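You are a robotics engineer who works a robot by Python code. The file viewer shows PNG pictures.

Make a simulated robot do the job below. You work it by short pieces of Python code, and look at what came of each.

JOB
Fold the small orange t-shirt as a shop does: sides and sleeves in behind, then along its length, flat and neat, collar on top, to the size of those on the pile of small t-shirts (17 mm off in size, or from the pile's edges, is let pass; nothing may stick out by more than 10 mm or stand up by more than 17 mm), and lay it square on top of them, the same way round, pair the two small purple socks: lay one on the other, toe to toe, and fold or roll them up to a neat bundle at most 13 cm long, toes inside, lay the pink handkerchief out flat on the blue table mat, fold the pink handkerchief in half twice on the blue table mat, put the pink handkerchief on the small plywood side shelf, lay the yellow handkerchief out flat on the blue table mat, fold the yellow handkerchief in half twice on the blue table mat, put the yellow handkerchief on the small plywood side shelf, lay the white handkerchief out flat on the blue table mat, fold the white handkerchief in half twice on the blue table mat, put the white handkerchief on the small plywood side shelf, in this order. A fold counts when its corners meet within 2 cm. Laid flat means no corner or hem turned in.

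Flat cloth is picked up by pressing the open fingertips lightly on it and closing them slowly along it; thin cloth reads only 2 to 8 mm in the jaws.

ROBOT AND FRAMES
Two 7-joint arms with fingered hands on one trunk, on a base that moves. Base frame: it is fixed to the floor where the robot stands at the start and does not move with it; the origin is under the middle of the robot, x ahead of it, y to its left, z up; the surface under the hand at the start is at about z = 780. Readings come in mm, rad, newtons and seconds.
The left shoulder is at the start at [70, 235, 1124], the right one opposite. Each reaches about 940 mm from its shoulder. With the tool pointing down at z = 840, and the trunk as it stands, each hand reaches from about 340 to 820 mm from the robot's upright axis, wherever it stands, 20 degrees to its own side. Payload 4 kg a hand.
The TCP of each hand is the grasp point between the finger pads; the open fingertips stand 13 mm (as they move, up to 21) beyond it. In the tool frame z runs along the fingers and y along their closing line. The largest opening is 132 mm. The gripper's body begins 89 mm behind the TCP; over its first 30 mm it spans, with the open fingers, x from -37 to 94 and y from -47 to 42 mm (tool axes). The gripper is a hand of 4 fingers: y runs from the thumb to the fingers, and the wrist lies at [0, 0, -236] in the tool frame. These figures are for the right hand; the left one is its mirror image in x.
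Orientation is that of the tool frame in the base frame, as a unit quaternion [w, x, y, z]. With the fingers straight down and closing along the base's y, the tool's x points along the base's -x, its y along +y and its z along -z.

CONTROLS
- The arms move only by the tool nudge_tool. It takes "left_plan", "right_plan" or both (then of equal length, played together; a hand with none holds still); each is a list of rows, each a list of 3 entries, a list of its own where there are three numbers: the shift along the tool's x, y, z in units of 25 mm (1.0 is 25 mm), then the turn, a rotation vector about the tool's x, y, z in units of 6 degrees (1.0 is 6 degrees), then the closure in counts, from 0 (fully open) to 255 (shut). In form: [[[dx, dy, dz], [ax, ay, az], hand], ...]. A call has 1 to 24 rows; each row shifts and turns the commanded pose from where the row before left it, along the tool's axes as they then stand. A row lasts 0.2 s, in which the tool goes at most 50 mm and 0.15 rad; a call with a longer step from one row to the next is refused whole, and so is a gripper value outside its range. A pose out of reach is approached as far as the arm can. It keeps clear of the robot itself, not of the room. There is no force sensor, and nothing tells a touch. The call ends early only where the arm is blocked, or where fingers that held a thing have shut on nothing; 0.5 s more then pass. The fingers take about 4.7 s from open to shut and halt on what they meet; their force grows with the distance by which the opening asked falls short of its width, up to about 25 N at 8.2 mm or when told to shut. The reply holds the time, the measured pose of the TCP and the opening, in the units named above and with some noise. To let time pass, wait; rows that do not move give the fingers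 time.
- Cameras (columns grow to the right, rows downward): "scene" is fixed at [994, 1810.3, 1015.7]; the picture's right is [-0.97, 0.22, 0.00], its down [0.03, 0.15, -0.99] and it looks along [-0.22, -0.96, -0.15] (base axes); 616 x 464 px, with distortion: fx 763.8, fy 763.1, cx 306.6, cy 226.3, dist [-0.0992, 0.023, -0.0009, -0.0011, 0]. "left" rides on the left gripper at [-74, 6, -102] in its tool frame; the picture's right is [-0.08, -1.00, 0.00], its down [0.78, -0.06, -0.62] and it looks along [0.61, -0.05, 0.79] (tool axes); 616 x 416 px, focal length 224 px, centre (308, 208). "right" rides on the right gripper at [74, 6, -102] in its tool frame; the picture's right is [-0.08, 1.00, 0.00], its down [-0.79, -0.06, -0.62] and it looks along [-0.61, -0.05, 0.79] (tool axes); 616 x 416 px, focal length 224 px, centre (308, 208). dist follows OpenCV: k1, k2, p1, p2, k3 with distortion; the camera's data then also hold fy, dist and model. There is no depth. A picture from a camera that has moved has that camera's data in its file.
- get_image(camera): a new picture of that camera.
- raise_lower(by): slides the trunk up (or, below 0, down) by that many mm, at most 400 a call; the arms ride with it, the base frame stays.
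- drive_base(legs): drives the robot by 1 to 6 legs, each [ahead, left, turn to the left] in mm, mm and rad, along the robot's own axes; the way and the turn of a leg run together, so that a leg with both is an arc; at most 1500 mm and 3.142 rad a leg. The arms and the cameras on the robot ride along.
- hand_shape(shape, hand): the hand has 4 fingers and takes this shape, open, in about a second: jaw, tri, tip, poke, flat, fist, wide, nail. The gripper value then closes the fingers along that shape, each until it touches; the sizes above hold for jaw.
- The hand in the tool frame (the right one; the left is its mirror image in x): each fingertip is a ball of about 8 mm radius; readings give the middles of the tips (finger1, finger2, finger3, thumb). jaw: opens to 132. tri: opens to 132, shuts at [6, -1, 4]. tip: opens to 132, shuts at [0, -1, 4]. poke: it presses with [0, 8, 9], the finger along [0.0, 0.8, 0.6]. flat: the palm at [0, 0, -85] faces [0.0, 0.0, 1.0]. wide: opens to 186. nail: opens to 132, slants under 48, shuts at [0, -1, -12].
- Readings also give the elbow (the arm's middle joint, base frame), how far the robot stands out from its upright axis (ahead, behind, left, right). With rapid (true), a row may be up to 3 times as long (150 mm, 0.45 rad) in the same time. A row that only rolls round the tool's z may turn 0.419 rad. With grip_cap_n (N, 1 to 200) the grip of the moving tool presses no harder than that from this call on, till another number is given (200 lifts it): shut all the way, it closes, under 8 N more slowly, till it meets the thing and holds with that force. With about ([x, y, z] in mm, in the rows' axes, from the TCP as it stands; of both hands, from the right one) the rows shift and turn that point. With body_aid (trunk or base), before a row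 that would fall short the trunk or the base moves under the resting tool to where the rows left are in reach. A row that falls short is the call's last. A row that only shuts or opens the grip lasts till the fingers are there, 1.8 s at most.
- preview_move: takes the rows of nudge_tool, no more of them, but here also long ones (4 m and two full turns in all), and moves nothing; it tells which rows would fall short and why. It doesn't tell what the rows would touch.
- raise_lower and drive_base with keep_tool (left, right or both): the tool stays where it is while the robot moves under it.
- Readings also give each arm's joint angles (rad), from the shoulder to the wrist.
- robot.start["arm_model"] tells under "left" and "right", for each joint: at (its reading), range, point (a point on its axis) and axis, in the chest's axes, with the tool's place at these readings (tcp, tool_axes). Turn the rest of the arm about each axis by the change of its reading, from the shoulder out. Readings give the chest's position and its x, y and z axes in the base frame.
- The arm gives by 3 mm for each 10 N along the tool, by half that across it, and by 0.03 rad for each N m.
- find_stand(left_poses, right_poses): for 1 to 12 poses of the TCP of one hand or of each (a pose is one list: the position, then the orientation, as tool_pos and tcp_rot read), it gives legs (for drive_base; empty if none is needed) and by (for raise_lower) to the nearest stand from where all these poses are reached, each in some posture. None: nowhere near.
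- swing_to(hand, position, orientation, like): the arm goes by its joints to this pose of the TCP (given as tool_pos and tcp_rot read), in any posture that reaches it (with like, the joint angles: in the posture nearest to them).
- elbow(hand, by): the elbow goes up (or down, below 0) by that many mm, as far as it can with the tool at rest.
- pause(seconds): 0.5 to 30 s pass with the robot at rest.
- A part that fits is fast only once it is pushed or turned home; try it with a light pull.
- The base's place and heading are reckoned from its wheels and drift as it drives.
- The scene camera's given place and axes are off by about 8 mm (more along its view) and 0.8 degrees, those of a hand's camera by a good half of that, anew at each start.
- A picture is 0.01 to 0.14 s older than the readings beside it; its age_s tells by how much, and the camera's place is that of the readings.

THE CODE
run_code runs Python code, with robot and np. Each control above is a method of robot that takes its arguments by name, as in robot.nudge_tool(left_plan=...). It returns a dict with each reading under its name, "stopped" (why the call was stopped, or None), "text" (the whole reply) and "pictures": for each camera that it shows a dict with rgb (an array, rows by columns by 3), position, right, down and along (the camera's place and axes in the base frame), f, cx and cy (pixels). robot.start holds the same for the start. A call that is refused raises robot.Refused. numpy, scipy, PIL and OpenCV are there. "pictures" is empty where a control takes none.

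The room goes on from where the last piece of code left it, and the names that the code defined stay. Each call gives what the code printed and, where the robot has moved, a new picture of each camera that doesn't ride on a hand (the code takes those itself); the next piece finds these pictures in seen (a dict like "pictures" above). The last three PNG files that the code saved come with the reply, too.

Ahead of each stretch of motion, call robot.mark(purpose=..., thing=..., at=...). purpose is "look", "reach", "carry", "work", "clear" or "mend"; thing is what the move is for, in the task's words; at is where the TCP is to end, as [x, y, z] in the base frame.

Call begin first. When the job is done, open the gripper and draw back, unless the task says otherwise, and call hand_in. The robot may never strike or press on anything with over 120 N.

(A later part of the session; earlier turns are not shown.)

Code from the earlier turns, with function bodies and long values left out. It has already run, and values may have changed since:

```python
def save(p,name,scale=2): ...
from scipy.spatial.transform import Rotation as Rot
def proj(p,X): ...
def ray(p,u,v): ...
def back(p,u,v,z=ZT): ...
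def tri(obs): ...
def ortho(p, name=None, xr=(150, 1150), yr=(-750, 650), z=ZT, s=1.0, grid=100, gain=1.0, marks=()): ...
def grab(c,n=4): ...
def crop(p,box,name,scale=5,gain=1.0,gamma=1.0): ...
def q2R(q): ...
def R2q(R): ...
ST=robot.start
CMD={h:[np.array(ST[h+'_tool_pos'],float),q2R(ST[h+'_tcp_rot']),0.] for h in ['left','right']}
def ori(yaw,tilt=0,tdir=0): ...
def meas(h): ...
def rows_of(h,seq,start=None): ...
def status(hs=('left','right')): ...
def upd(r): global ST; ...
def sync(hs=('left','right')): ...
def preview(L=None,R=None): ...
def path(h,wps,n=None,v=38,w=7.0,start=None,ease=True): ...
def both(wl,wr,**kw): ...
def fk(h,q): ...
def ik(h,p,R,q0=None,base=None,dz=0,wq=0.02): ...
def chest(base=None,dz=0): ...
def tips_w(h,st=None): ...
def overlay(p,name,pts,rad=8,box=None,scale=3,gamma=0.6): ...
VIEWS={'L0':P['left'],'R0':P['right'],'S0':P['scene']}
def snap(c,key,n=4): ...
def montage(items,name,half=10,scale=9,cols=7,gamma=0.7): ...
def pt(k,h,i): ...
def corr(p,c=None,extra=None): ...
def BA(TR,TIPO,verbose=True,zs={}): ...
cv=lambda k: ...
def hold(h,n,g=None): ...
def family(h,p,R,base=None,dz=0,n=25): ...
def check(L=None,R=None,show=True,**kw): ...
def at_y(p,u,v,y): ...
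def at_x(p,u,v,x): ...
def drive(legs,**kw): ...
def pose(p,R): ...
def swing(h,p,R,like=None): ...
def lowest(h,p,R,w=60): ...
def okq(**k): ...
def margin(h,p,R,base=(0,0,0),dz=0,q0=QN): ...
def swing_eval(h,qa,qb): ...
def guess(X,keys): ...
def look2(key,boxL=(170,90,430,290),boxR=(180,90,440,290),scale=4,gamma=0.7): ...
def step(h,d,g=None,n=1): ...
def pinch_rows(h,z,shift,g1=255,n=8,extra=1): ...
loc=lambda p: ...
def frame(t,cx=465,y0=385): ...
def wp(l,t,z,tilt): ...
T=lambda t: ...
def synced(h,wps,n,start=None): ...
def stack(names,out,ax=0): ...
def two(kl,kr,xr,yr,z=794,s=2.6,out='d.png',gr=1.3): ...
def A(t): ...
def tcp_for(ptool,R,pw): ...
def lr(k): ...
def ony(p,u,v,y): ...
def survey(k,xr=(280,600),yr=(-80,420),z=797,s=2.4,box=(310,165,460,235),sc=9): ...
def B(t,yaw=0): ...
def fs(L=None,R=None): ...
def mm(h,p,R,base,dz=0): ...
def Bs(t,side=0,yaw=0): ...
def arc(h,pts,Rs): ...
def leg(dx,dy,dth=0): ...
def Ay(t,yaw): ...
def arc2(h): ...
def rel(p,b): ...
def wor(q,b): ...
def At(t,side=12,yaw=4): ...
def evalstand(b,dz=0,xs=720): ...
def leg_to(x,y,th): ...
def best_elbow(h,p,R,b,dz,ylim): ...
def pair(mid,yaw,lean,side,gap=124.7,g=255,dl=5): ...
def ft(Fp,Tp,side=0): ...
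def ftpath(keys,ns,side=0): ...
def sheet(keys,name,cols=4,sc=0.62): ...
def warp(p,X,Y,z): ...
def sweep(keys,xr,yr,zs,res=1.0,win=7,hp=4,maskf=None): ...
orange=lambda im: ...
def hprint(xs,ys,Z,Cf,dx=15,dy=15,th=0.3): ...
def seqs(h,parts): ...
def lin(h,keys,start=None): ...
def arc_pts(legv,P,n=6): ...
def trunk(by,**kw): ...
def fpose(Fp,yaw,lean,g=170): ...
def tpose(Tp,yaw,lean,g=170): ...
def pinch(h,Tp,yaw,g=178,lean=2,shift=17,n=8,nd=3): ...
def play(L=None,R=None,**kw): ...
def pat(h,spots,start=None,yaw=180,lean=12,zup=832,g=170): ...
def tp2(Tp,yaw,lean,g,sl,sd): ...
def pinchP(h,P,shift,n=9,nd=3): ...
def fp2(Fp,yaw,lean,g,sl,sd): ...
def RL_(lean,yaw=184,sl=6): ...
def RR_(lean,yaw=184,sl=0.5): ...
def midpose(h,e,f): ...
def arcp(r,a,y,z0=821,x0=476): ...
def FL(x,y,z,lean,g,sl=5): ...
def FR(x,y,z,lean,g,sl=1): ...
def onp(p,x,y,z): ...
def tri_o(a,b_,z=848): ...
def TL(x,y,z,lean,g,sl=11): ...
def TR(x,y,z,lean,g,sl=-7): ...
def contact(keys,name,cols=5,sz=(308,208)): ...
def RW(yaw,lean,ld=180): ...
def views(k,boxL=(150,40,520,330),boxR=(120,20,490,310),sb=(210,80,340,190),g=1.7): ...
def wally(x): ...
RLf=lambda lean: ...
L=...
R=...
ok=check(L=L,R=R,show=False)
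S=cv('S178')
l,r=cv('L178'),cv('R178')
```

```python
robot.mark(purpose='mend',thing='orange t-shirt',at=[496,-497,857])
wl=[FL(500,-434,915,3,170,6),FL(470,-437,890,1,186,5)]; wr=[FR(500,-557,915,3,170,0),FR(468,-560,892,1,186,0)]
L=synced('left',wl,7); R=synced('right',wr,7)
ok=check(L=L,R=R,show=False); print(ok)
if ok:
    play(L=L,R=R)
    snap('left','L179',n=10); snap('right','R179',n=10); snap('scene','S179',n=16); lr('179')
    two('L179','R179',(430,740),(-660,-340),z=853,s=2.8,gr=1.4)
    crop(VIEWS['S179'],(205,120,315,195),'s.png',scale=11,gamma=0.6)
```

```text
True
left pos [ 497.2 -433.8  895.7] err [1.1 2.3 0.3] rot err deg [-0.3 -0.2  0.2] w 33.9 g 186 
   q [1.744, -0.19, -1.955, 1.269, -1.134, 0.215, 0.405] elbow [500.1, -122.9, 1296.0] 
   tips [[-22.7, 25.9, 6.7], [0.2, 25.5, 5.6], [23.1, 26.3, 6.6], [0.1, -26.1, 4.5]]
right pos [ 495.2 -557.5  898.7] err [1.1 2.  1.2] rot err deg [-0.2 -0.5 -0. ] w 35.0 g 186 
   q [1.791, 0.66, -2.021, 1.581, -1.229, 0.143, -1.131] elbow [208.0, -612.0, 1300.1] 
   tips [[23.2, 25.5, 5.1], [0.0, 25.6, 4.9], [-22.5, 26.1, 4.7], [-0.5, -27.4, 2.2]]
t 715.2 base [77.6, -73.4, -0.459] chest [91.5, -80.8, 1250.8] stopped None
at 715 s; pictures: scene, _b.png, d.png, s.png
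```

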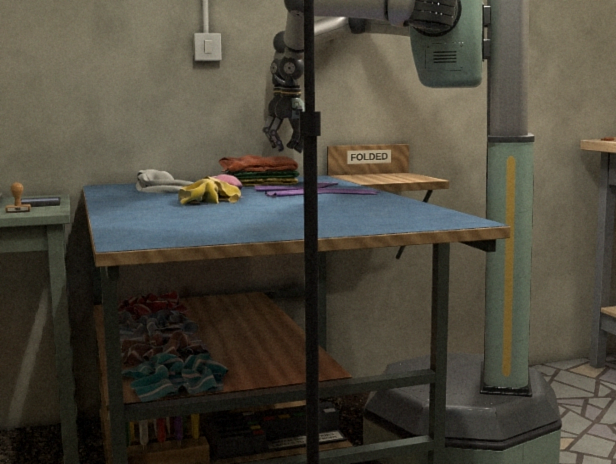

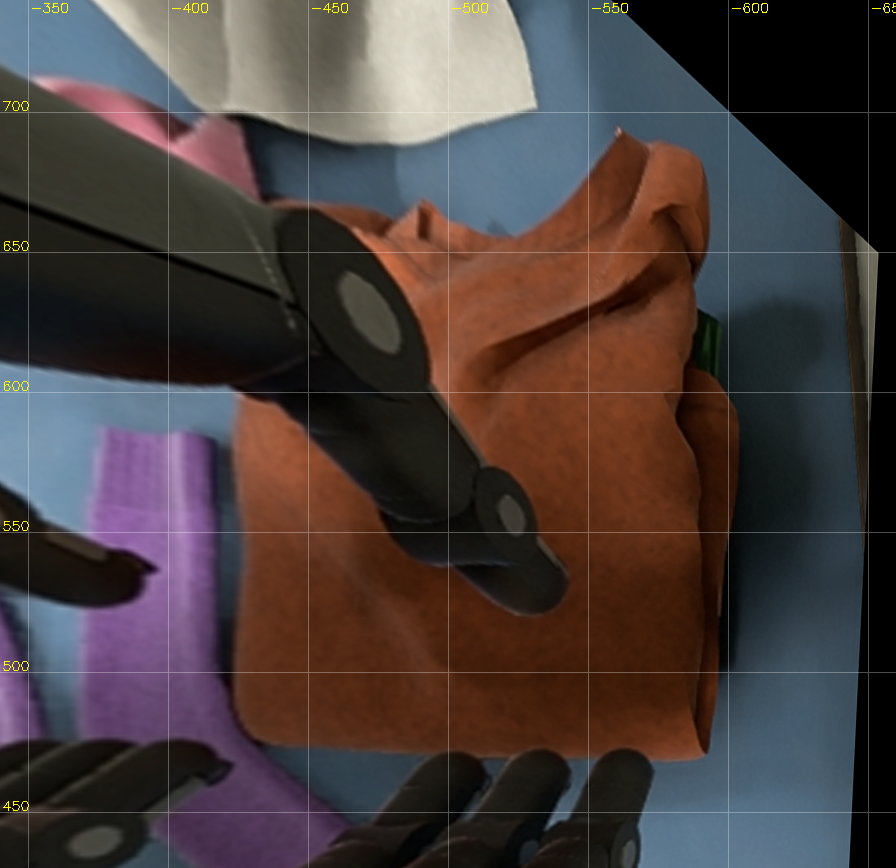

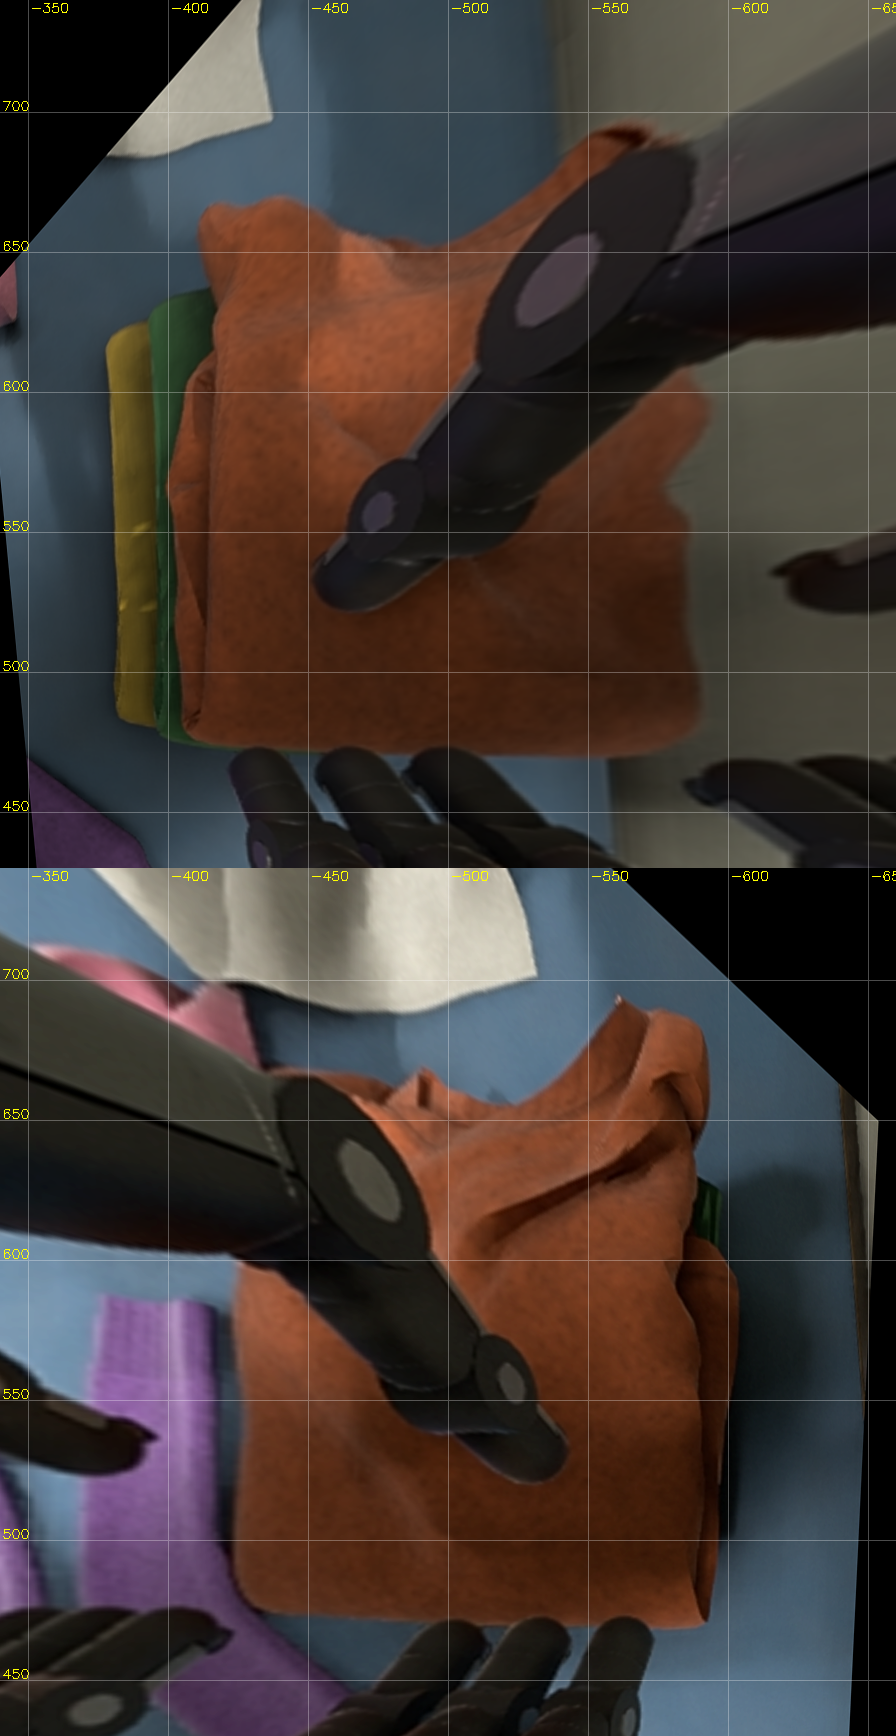

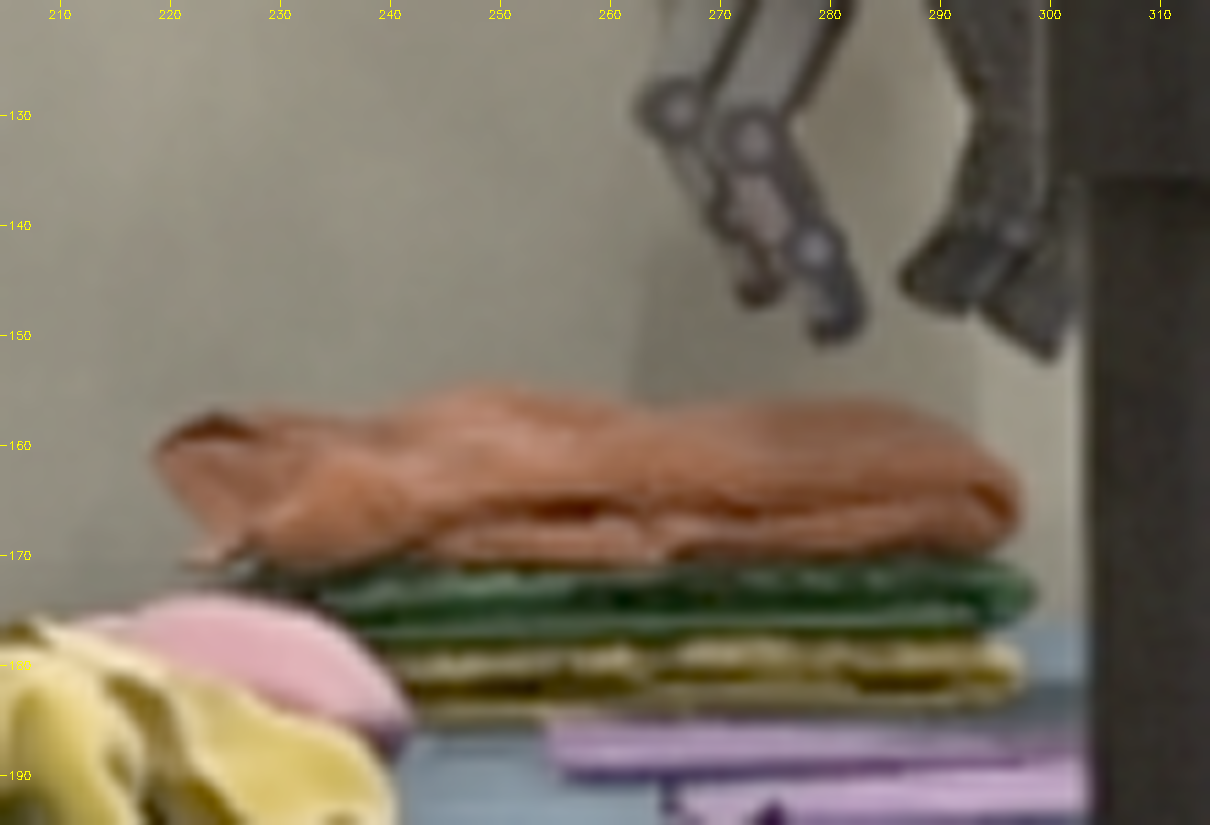

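```python
robot.mark(purpose='mend',thing='orange t-shirt',at=[497,-497,856])
L=path('left',[FL(473,-438,850,2,186,4)],n=4); R=path('right',[FR(471,-560,851,3,186,0)],n=4)
L+=lin('left',[FL(487,-438,850,2,255,4)+(7,)],start=L[-1]); R+=lin('right',[FR(485,-560,851,2,255,0)+(7,)],start=R[-1])
L+=[L[-1]]*2; R+=[R[-1]]*2
ok=check(L=L,R=R,show=False); print(ok)
if ok:
    play(L=L,R=R)
    snap('left','L180',n=10); snap('right','R180',n=10); snap('scene','S180',n=16); lr('180')
    crop(VIEWS['S180'],(205,120,315,195),'s.png',scale=11,gamma=0.6)
```

```text
True
left pos [ 496.5 -435.1  854.8] err [ 1.4  2.4 -0.5] rot err deg [-0.2 -0.2 -0. ] w 3.8 g 255.0 
   q [1.693, -0.246, -2.042, 1.204, -1.079, 0.208, 0.407] elbow [488.8, -136.8, 1276.1] 
   tips [[-23.5, -2.2, -0.2], [0.3, 14.8, 6.6], [23.1, 4.9, 1.9], [0.4, -0.2, -0.4]]
right pos [ 495.7 -556.6  858.3] err [2.6 3.3 2. ] rot err deg [-0.1 -0.4 -0. ] w 2.4 g 255.0 
   q [1.723, 0.654, -2.051, 1.562, -1.141, 0.094, -1.141] elbow [211.9, -612.1, 1280.0] 
   tips [[22.3, -2.5, 0.1], [0.6, 13.5, 6.0], [-22.3, 4.0, 2.6], [-0.5, -1.2, -0.7]]
t 718.3 base [77.6, -73.4, -0.459] chest [91.4, -80.8, 1251.0] stopped None
at 718 s; pictures: scene, lr.png, s.png
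```

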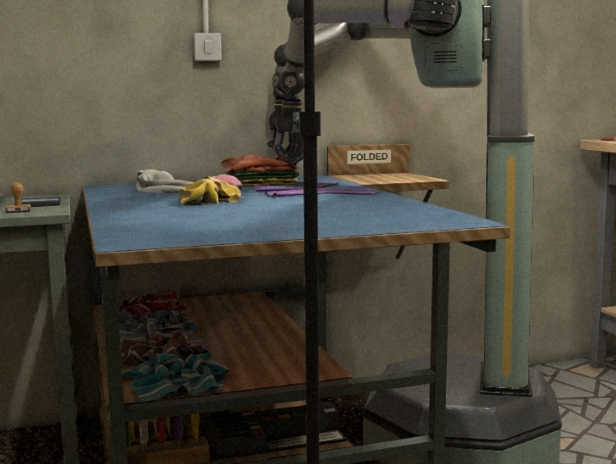

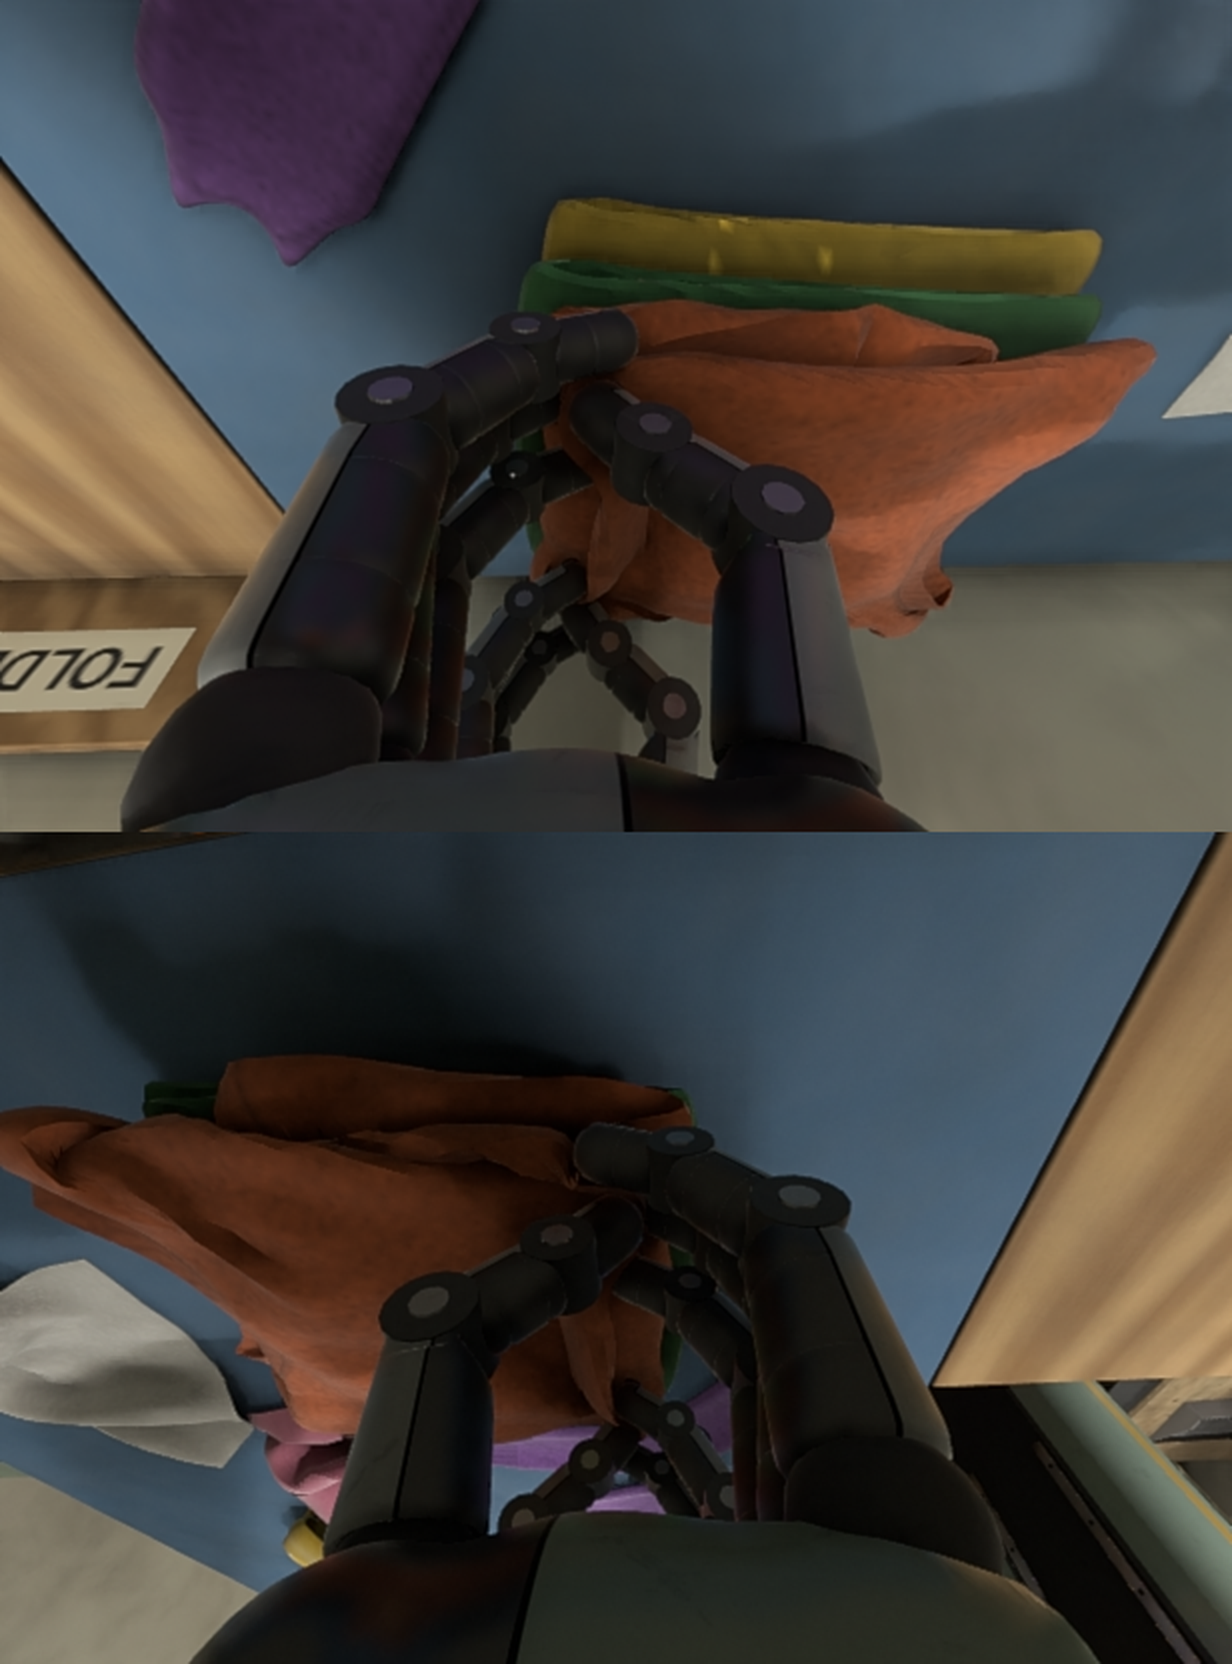

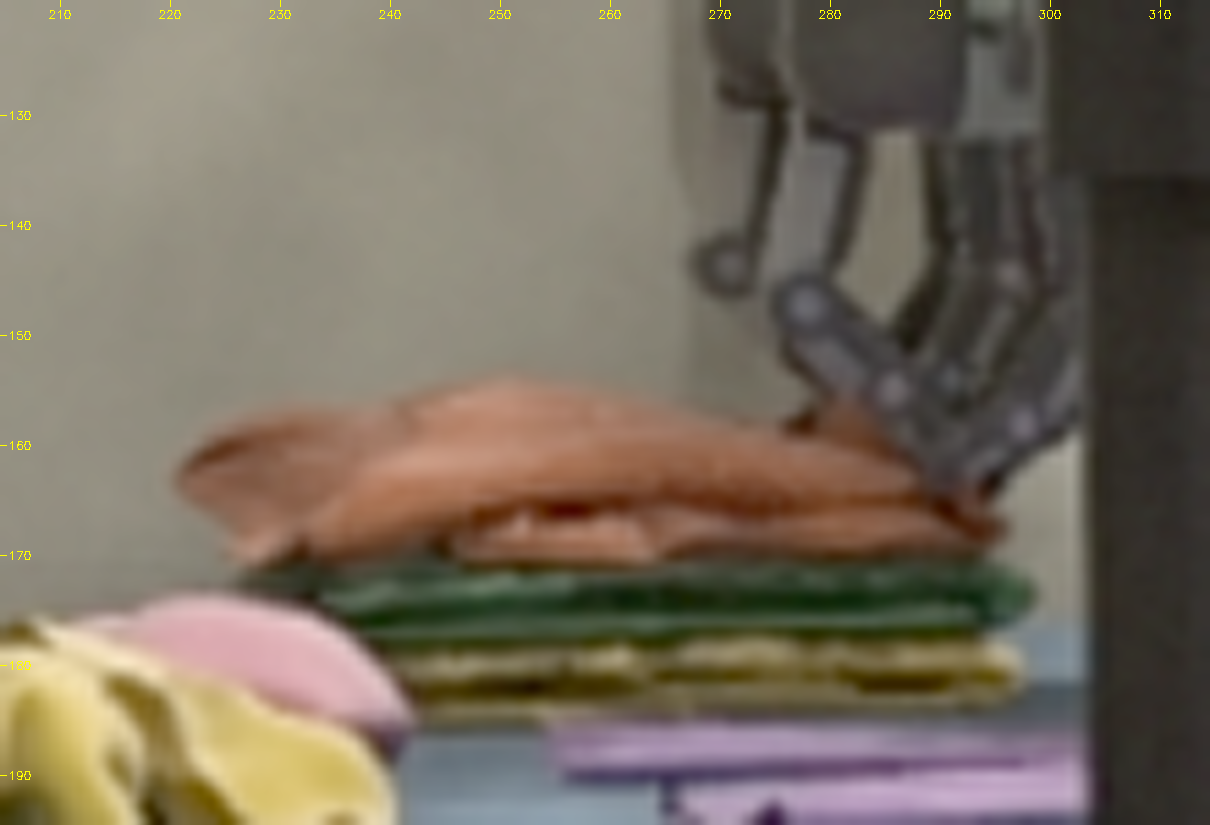

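```python
robot.mark(purpose='mend',thing='orange t-shirt',at=[480,-497,858])
L=lin('left',[FL(474,-437,853,2,255,4)+(4,)]); R=lin('right',[FR(467,-562,854,2,255,0)+(4,)])
ok=check(L=L,R=R,show=False); print(ok)
if ok:
    play(L=L,R=R)
    snap('left','L181',n=10); snap('right','R181',n=10); snap('scene','S181',n=16); lr('181')
    crop(VIEWS['S181'],(205,120,315,195),'s.png',scale=11,gamma=0.6)
```

```text
True
left pos [ 482.8 -433.6  857.6] err [ 0.7  2.9 -0.7] rot err deg [-0.2 -0.2 -0. ] w 0.0 g 255.0 
   q [1.698, -0.246, -2.023, 1.246, -1.091, 0.187, 0.44] elbow [488.9, -136.9, 1278.1] 
   tips [[-23.4, -3.4, -0.6], [-0.4, 15.2, 6.2], [23.0, 2.9, 2.9], [0.4, -0.2, -0.4]]
right pos [ 477.5 -558.6  861.3] err [2.4 3.3 2. ] rot err deg [-0.1 -0.4 -0. ] w 0.0 g 255.0 
   q [1.737, 0.707, -2.051, 1.632, -1.148, 0.073, -1.129] elbow [196.1, -621.2, 1282.0] 
   tips [[22.4, -4.9, 0.7], [0.1, 14.3, 7.1], [-23.2, 2.9, 3.1], [-0.5, -1.2, -0.7]]
t 719.6 base [77.6, -73.4, -0.459] chest [91.3, -80.9, 1251.0] stopped None
at 720 s; pictures: scene, lr.png, s.png
```

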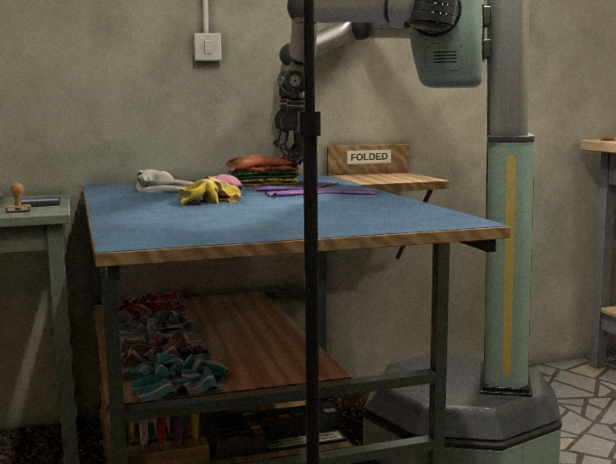

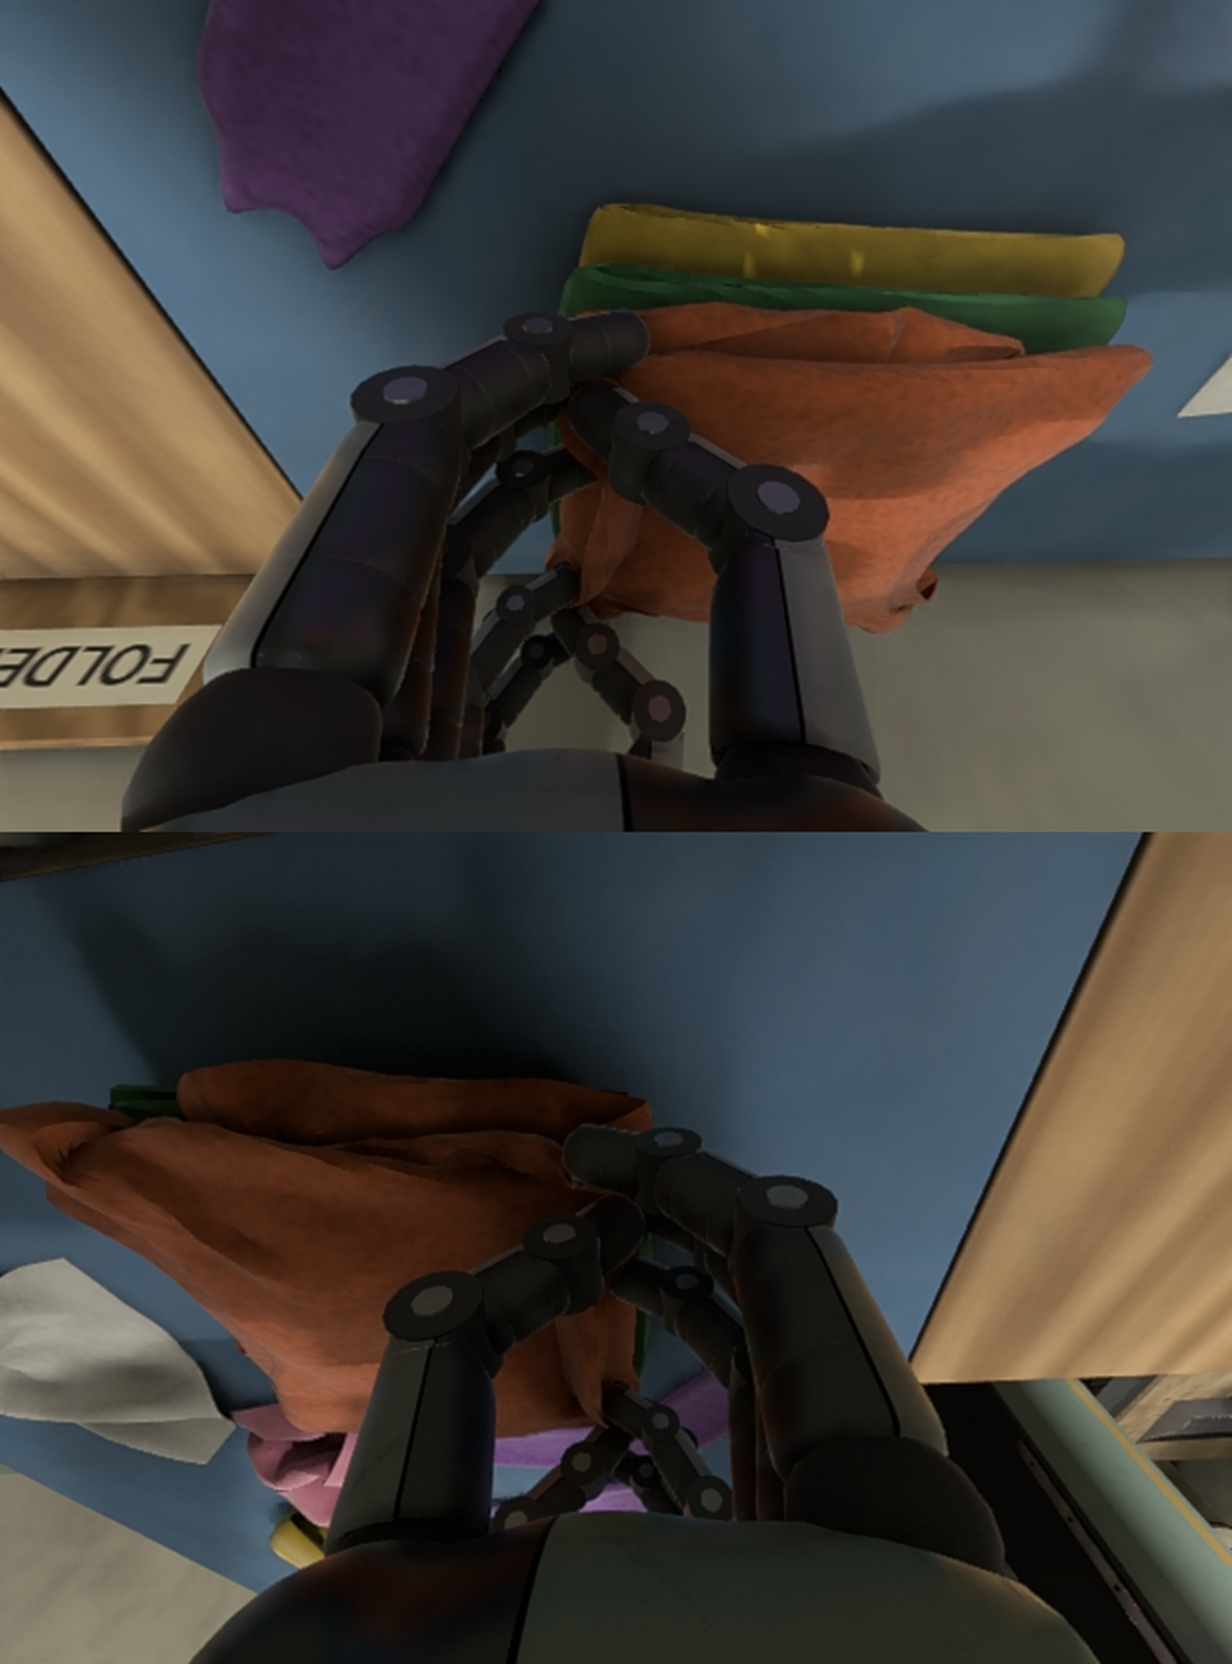

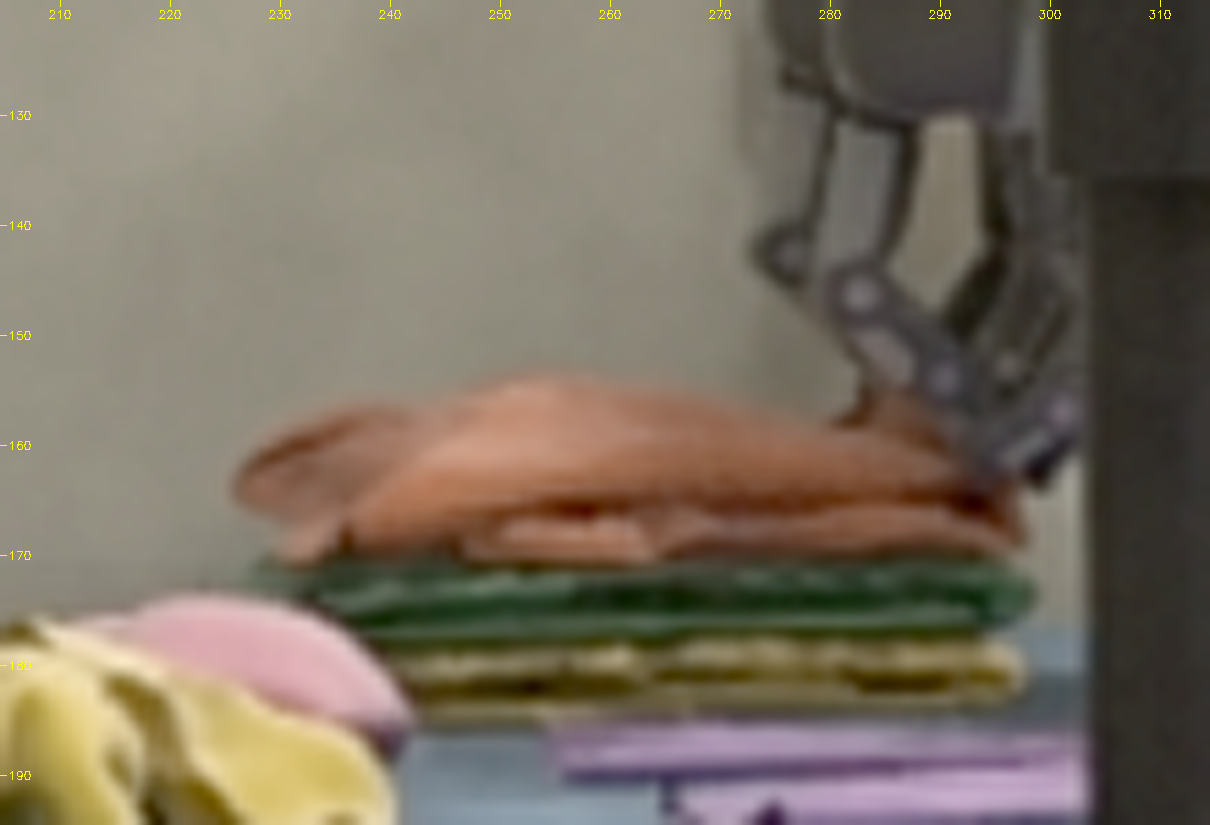

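```python
robot.mark(purpose='clear',thing='orange t-shirt',at=[530,-497,930])
L=lin('left',[FL(447,-437,852,4,200,4)+(6,)]); R=lin('right',[FR(441,-562,853,4,200,0)+(6,)])
L=[(p,r,200) for p,r,g in L]; R=[(p,r,200) for p,r,g in R]
L+=lin('left',[FL(446,-436,880,3,190,4)+(2,),FL(490,-425,935,2,130,6)+(4,)],start=L[-1]); R+=lin('right',[FR(442,-561,882,3,190,0)+(2,),FR(490,-555,935,2,130,0)+(4,)],start=R[-1])
ok=check(L=L,R=R,show=False); print(ok)
if ok:
    play(L=L,R=R)
    snap('left','L182',n=10); snap('right','R182',n=10); snap('scene','S182',n=16); lr('182')
    two('L182','R182',(430,740),(-660,-340),z=850,s=2.8,gr=1.4)
    crop(VIEWS['S182'],(205,120,315,195),'s.png',scale=11,gamma=0.6)
```

```text
True
['stopped in row 8 (right hand): the arm was blocked; the commanded pose is now the measured one']
STOPPED stopped in row 8 (right hand): the arm was blocked; the commanded pose is now the measured one
left pos [ 470.4 -429.8  867. ] err [-60.   -6.2 -74.4] rot err deg [ 1.8 -2.1  0.2] w 33.9 g 130.0 
   q [1.714, -0.264, -2.004, 1.286, -1.126, 0.148, 0.49] elbow [484.0, -141.9, 1284.0] 
   tips [[-23.2, 25.5, 4.1], [0.4, 23.4, 4.9], [23.5, 24.4, 4.5], [0.3, -26.4, 2.8]]
right pos [ 466.  -554.5  870. ] err [-64.4  -0.2 -71.4] rot err deg [-0.5 -2.2  0.4] w 33.6 g 130.0 
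   q [1.751, 0.766, -2.042, 1.714, -1.14, 0.031, -1.119] elbow [176.0, -630.0, 1283.9] 
   tips [[22.7, 24.5, 4.6], [0.7, 23.8, 4.7], [-22.4, 25.3, 4.6], [1.1, -25.5, 4.1]]
t 721.7 base [77.4, -73.5, -0.459] chest [91.3, -75.8, 1251.4] stopped stopped in row 8 (right hand): the arm was blocked; the commanded pose is now the measured one
Traceback (most recent call last):
  File "code304", line 7, in <module>
    play(L=L,R=R)
    ~~~~^^^^^^^^^
  File "code184", line 12, in play
    return _play0(L=O.get('left'),R=O.get('right'),**kw)
  File "code12", line 24, in play
    print('STOPPED',r['stopped']); status(seqs.keys()); sync(seqs.keys()); raise RuntimeError('stopped')
                                                                           ^^^^^^^^^^^^^^^^^^^^^^^^^^^^^
RuntimeError: stopped
at 722 s; pictures: scene
```

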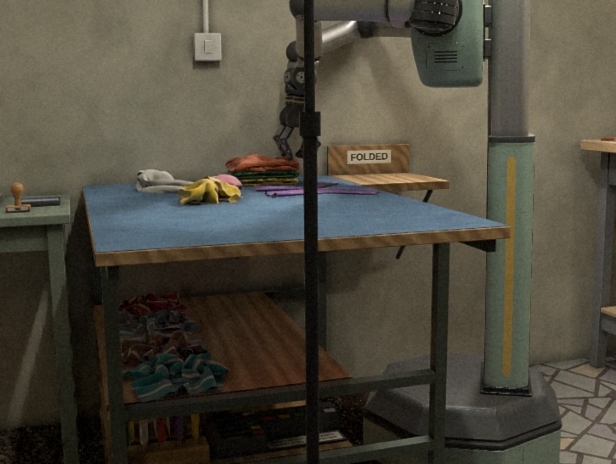

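```python
robot.mark(purpose='mend',thing='orange t-shirt',at=[540,-490,940])
L=lin('left',[FL(462,-422,888,3,190,5)+(2,),FL(500,-415,935,2,130,6)+(3,)]); R=lin('right',[FR(458,-546,890,2,190,0)+(2,),FR(500,-545,935,2,130,0)+(3,)])
play(L=L,R=R)
snap('left','L182',n=10); snap('right','R182',n=10); snap('scene','S182',n=16); lr('182')
two('L182','R182',(430,740),(-660,-340),z=850,s=2.8,gr=1.4)
crop(VIEWS['S182'],(205,120,315,195),'s.png',scale=11,gamma=0.6)
```

```text
['stopped in row 2 (right hand): the arm was blocked; the commanded pose is now the measured one']
STOPPED stopped in row 2 (right hand): the arm was blocked; the commanded pose is now the measured one
left pos [ 475.1 -429.1  873. ] err [-65.3 -15.5 -68.4] rot err deg [ 1.5 -2.2  0.3] w 34.6 g 130.0 
   q [1.721, -0.246, -1.991, 1.297, -1.129, 0.148, 0.483] elbow [488.1, -137.1, 1286.9] 
   tips [[-23.2, 25.5, 4.1], [0.6, 25.2, 5.2], [23.5, 24.4, 4.5], [0.1, -27.3, 2.9]]
right pos [ 469.4 -554.   876. ] err [-71.   -9.7 -65.4] rot err deg [-0.4 -2.   0.5] w 33.6 g 130.0 
   q [1.759, 0.754, -2.037, 1.703, -1.154, 0.047, -1.119] elbow [181.0, -628.2, 1287.1] 
   tips [[22.7, 24.5, 4.6], [-0.1, 25.2, 5.2], [-22.4, 25.3, 4.6], [-0.2, -26.3, 4.1]]
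t 722.5 base [77.5, -73.5, -0.459] chest [89.7, -77.0, 1251.4] stopped stopped in row 2 (right hand): the arm was blocked; the commanded pose is now the measured one
Traceback (most recent call last):
  File "code305", line 3, in <module>
    play(L=L,R=R)
    ~~~~^^^^^^^^^
  File "code184", line 12, in play
    return _play0(L=O.get('left'),R=O.get('right'),**kw)
  File "code12", line 24, in play
    print('STOPPED',r['stopped']); status(seqs.keys()); sync(seqs.keys()); raise RuntimeError('stopped')
                                                                           ^^^^^^^^^^^^^^^^^^^^^^^^^^^^^
RuntimeError: stopped
at 723 s; pictures: scene
```

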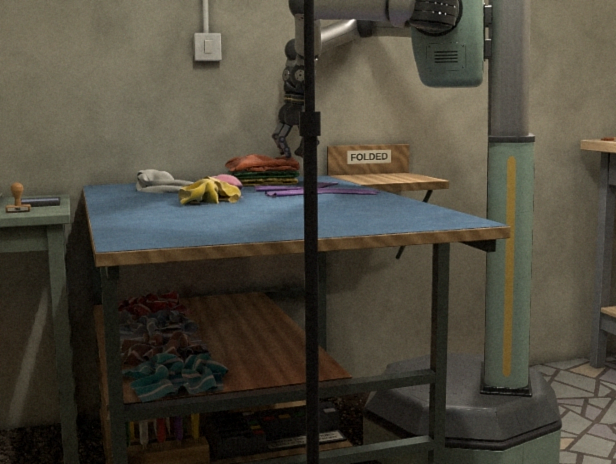

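```python
print(ST['text'] if 'text' in ST else list(ST.keys()))
snap('scene','S182',n=12); snap('left','L182',n=6); snap('right','R182',n=6)
crop(VIEWS['S182'],(240,0,480,200),'s.png',scale=5,gamma=0.6); lr('182')
```

```text
time_s: 722.5
left_tool_pos: [475.1, -429.1, 873.0]
left_tcp_rot: [0.001, 0.714, -0.698, 0.054]
left_width: 34.6
left_shape: jaw
left_fingertips: [[-23.2, 25.5, 4.1], [0.6, 25.2, 5.2], [23.5, 24.4, 4.5], [0.1, -27.3, 2.9]]
left_joint angles: [1.721, -0.246, -1.991, 1.297, -1.129, 0.148, 0.483]
left_elbow: [488.1, -137.1, 1286.9]
right_tool_pos: [469.4, -554.0, 876.0]
right_tcp_rot: [-0.022, 0.716, -0.697, 0.027]
right_width: 33.6
right_shape: jaw
right_fingertips: [[22.7, 24.5, 4.6], [-0.1, 25.2, 5.2], [-22.4, 25.3, 4.6], [-0.2, -26.3, 4.1]]
right_joint angles: [1.759, 0.754, -2.037, 1.703, -1.154, 0.047, -1.119]
right_elbow: [181.0, -628.2, 1287.1]
left joints allow a turn about the tool's z of: [1.745, -2.793]
right joints allow a turn about the tool's z of: [4.189, -1.92]
trunk travel left (down, up): [-729.0, 211.0]
robot x, y, heading: [77.5, -73.5, -0.459]
stands out: [620.0, 290.0, 310.0, 530.0]
chest position: [89.7, -77.0, 1251.4]
chest axes: [[0.8964, -0.4431, -0.0116], [0.4431, 0.8965, -0.0008], [0.0107, -0.0044, 0.9999]]
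stopped in row 2 (right hand): the arm was blocked; the commanded pose is now the measured one
at 723 s; pictures: s.png, lr.png
```

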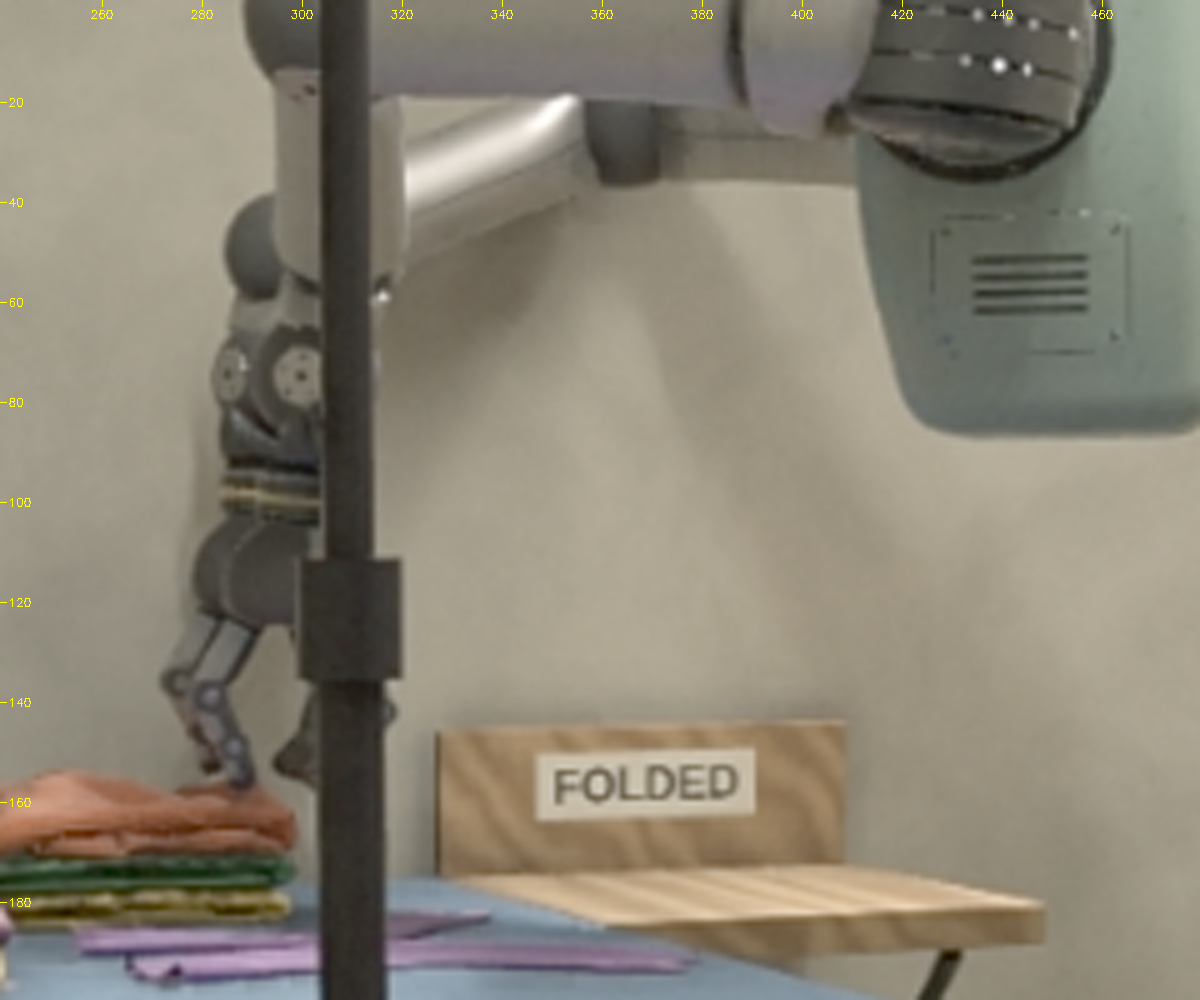

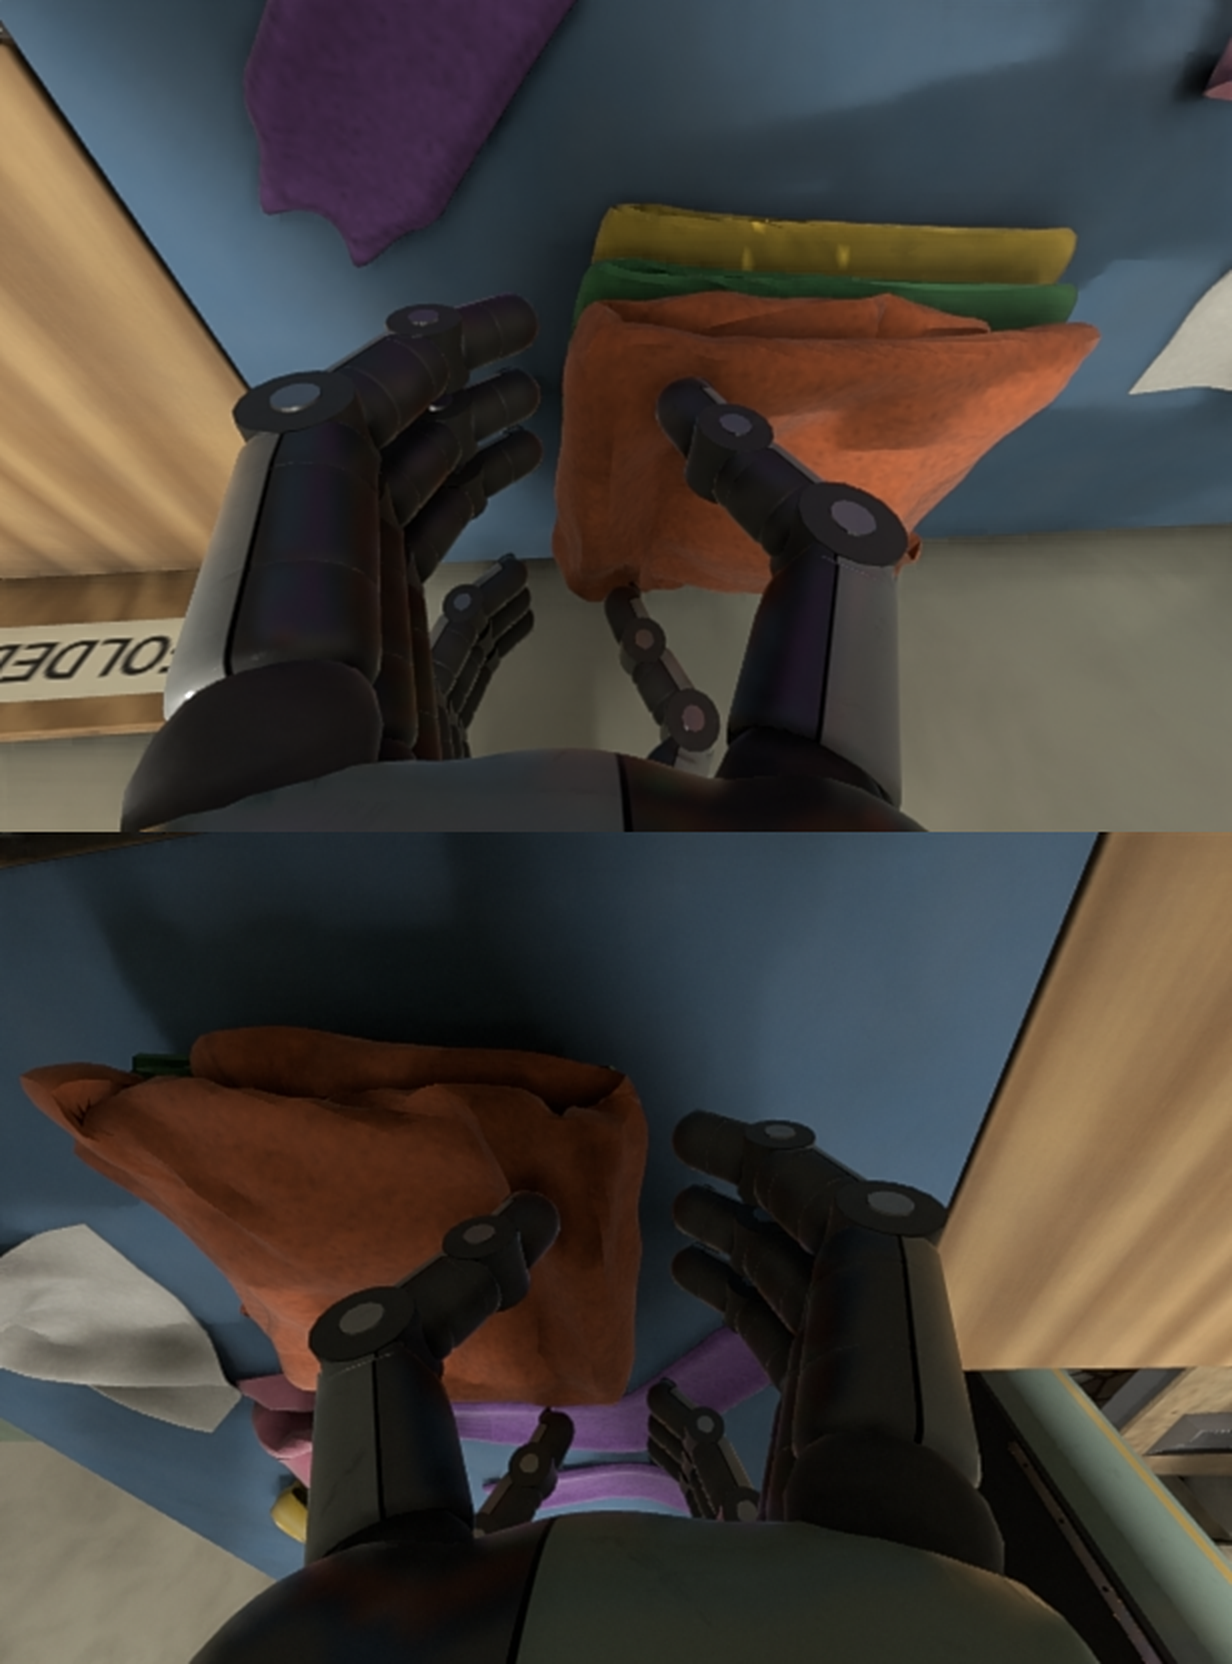

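```python
sync()
robot.mark(purpose='mend',thing='orange t-shirt',at=[476,-484,880])
def lean_about(h,dp,ay,ax):
    p,R,g=CMD[h]; Q=Rot.from_rotvec(np.radians([-ay,ax,0])); return (p+np.array(dp),Q*R,186)
pl=lean_about('left',(3,10,4),6,3); pr=lean_about('right',(4,9,4),6,4)
print(pr[0]+pr[1].apply([0,0,-236]), CMD['right'][0]+CMD['right'][1].apply([0,0,-236]))
L=lin('left',[pl+(3,)]); R=lin('right',[pr+(3,)])
L=[(p,r,186) for p,r,g in L]; R=[(p,r,186) for p,r,g in R]
try: play(L=L,R=R)
except RuntimeError as e: print(e)
```

```text
[ 473.5 -518.9 1114.6] [ 453.  -552.6 1111.4]
['stopped in row 2 (right hand): the arm was blocked; the commanded pose is now the measured one']
STOPPED stopped in row 2 (right hand): the arm was blocked; the commanded pose is now the measured one
left pos [ 475.  -428.4  873.7] err [-3.1 -9.3 -3.3] rot err deg [ 5.3 -2.5 -0.2] w 36.0 g 186 
   q [1.723, -0.229, -1.983, 1.319, -1.122, 0.138, 0.485] elbow [492.1, -132.9, 1287.1] 
   tips [[-23.2, 25.9, 4.8], [-0.3, 25.7, 5.0], [23.3, 25.7, 5.1], [0.1, -27.3, 2.9]]
right pos [ 470.  -552.7  875.7] err [-3.4 -7.7 -4.3] rot err deg [ 5.4 -3.6  0.1] w 35.3 g 186 
   q [1.761, 0.747, -2.037, 1.709, -1.162, 0.038, -1.11] elbow [183.1, -626.9, 1288.1] 
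   tips [[22.8, 25.6, 5.0], [-0.1, 26.1, 5.4], [-23.5, 25.6, 4.4], [-0.3, -27.3, 4.0]]
t 723.4 base [77.7, -73.4, -0.459] chest [90.8, -78.0, 1250.9] stopped stopped in row 2 (right hand): the arm was blocked; the commanded pose is now the measured one
stopped
at 723 s; pictures: scene
```

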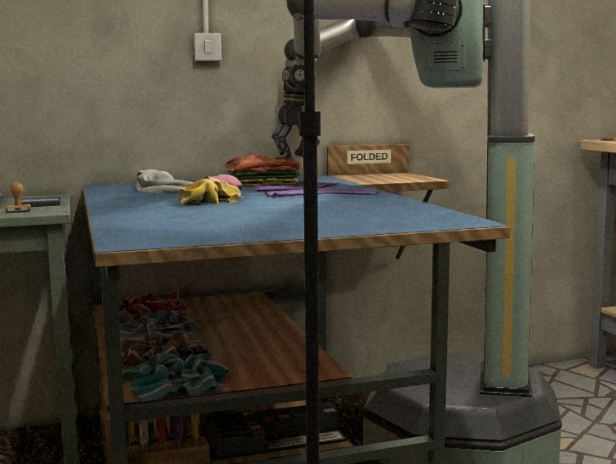

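```python
sync()
robot.mark(purpose='mend',thing='orange t-shirt',at=[484,-462,888])
pl=lean_about('left',(10,30,14),5,2); pr=lean_about('right',(12,28,14),5,3)
try: play(L=[pl],R=[pr])
except RuntimeError as e: print(e)
```

```text
left pos [ 486.4 -398.9  886.9] err [ 1.4 -0.5 -0.8] rot err deg [ 0.2 -0.2  0. ] w 36.0 g 186 
   q [1.737, -0.035, -1.939, 1.548, -1.063, 0.049, 0.51] elbow [532.9, -80.0, 1296.0] 
   tips [[-23.2, 25.9, 4.8], [-0.3, 25.7, 5.0], [23.3, 25.7, 5.1], [0.1, -27.3, 2.9]]
right pos [ 482.6 -525.7  888.7] err [ 0.6 -1.  -1. ] rot err deg [-0.2 -0.1  0.1] w 35.3 g 186 
   q [1.78, 0.607, -2.021, 1.709, -1.267, 0.019, -0.981] elbow [223.8, -602.0, 1299.2] 
   tips [[22.8, 25.6, 5.0], [-0.1, 26.1, 5.4], [-23.5, 25.6, 4.4], [-0.3, -27.3, 4.0]]
t 724.6 base [77.5, -73.4, -0.459] chest [92.2, -79.8, 1251.1] stopped None
at 725 s; pictures: scene
```

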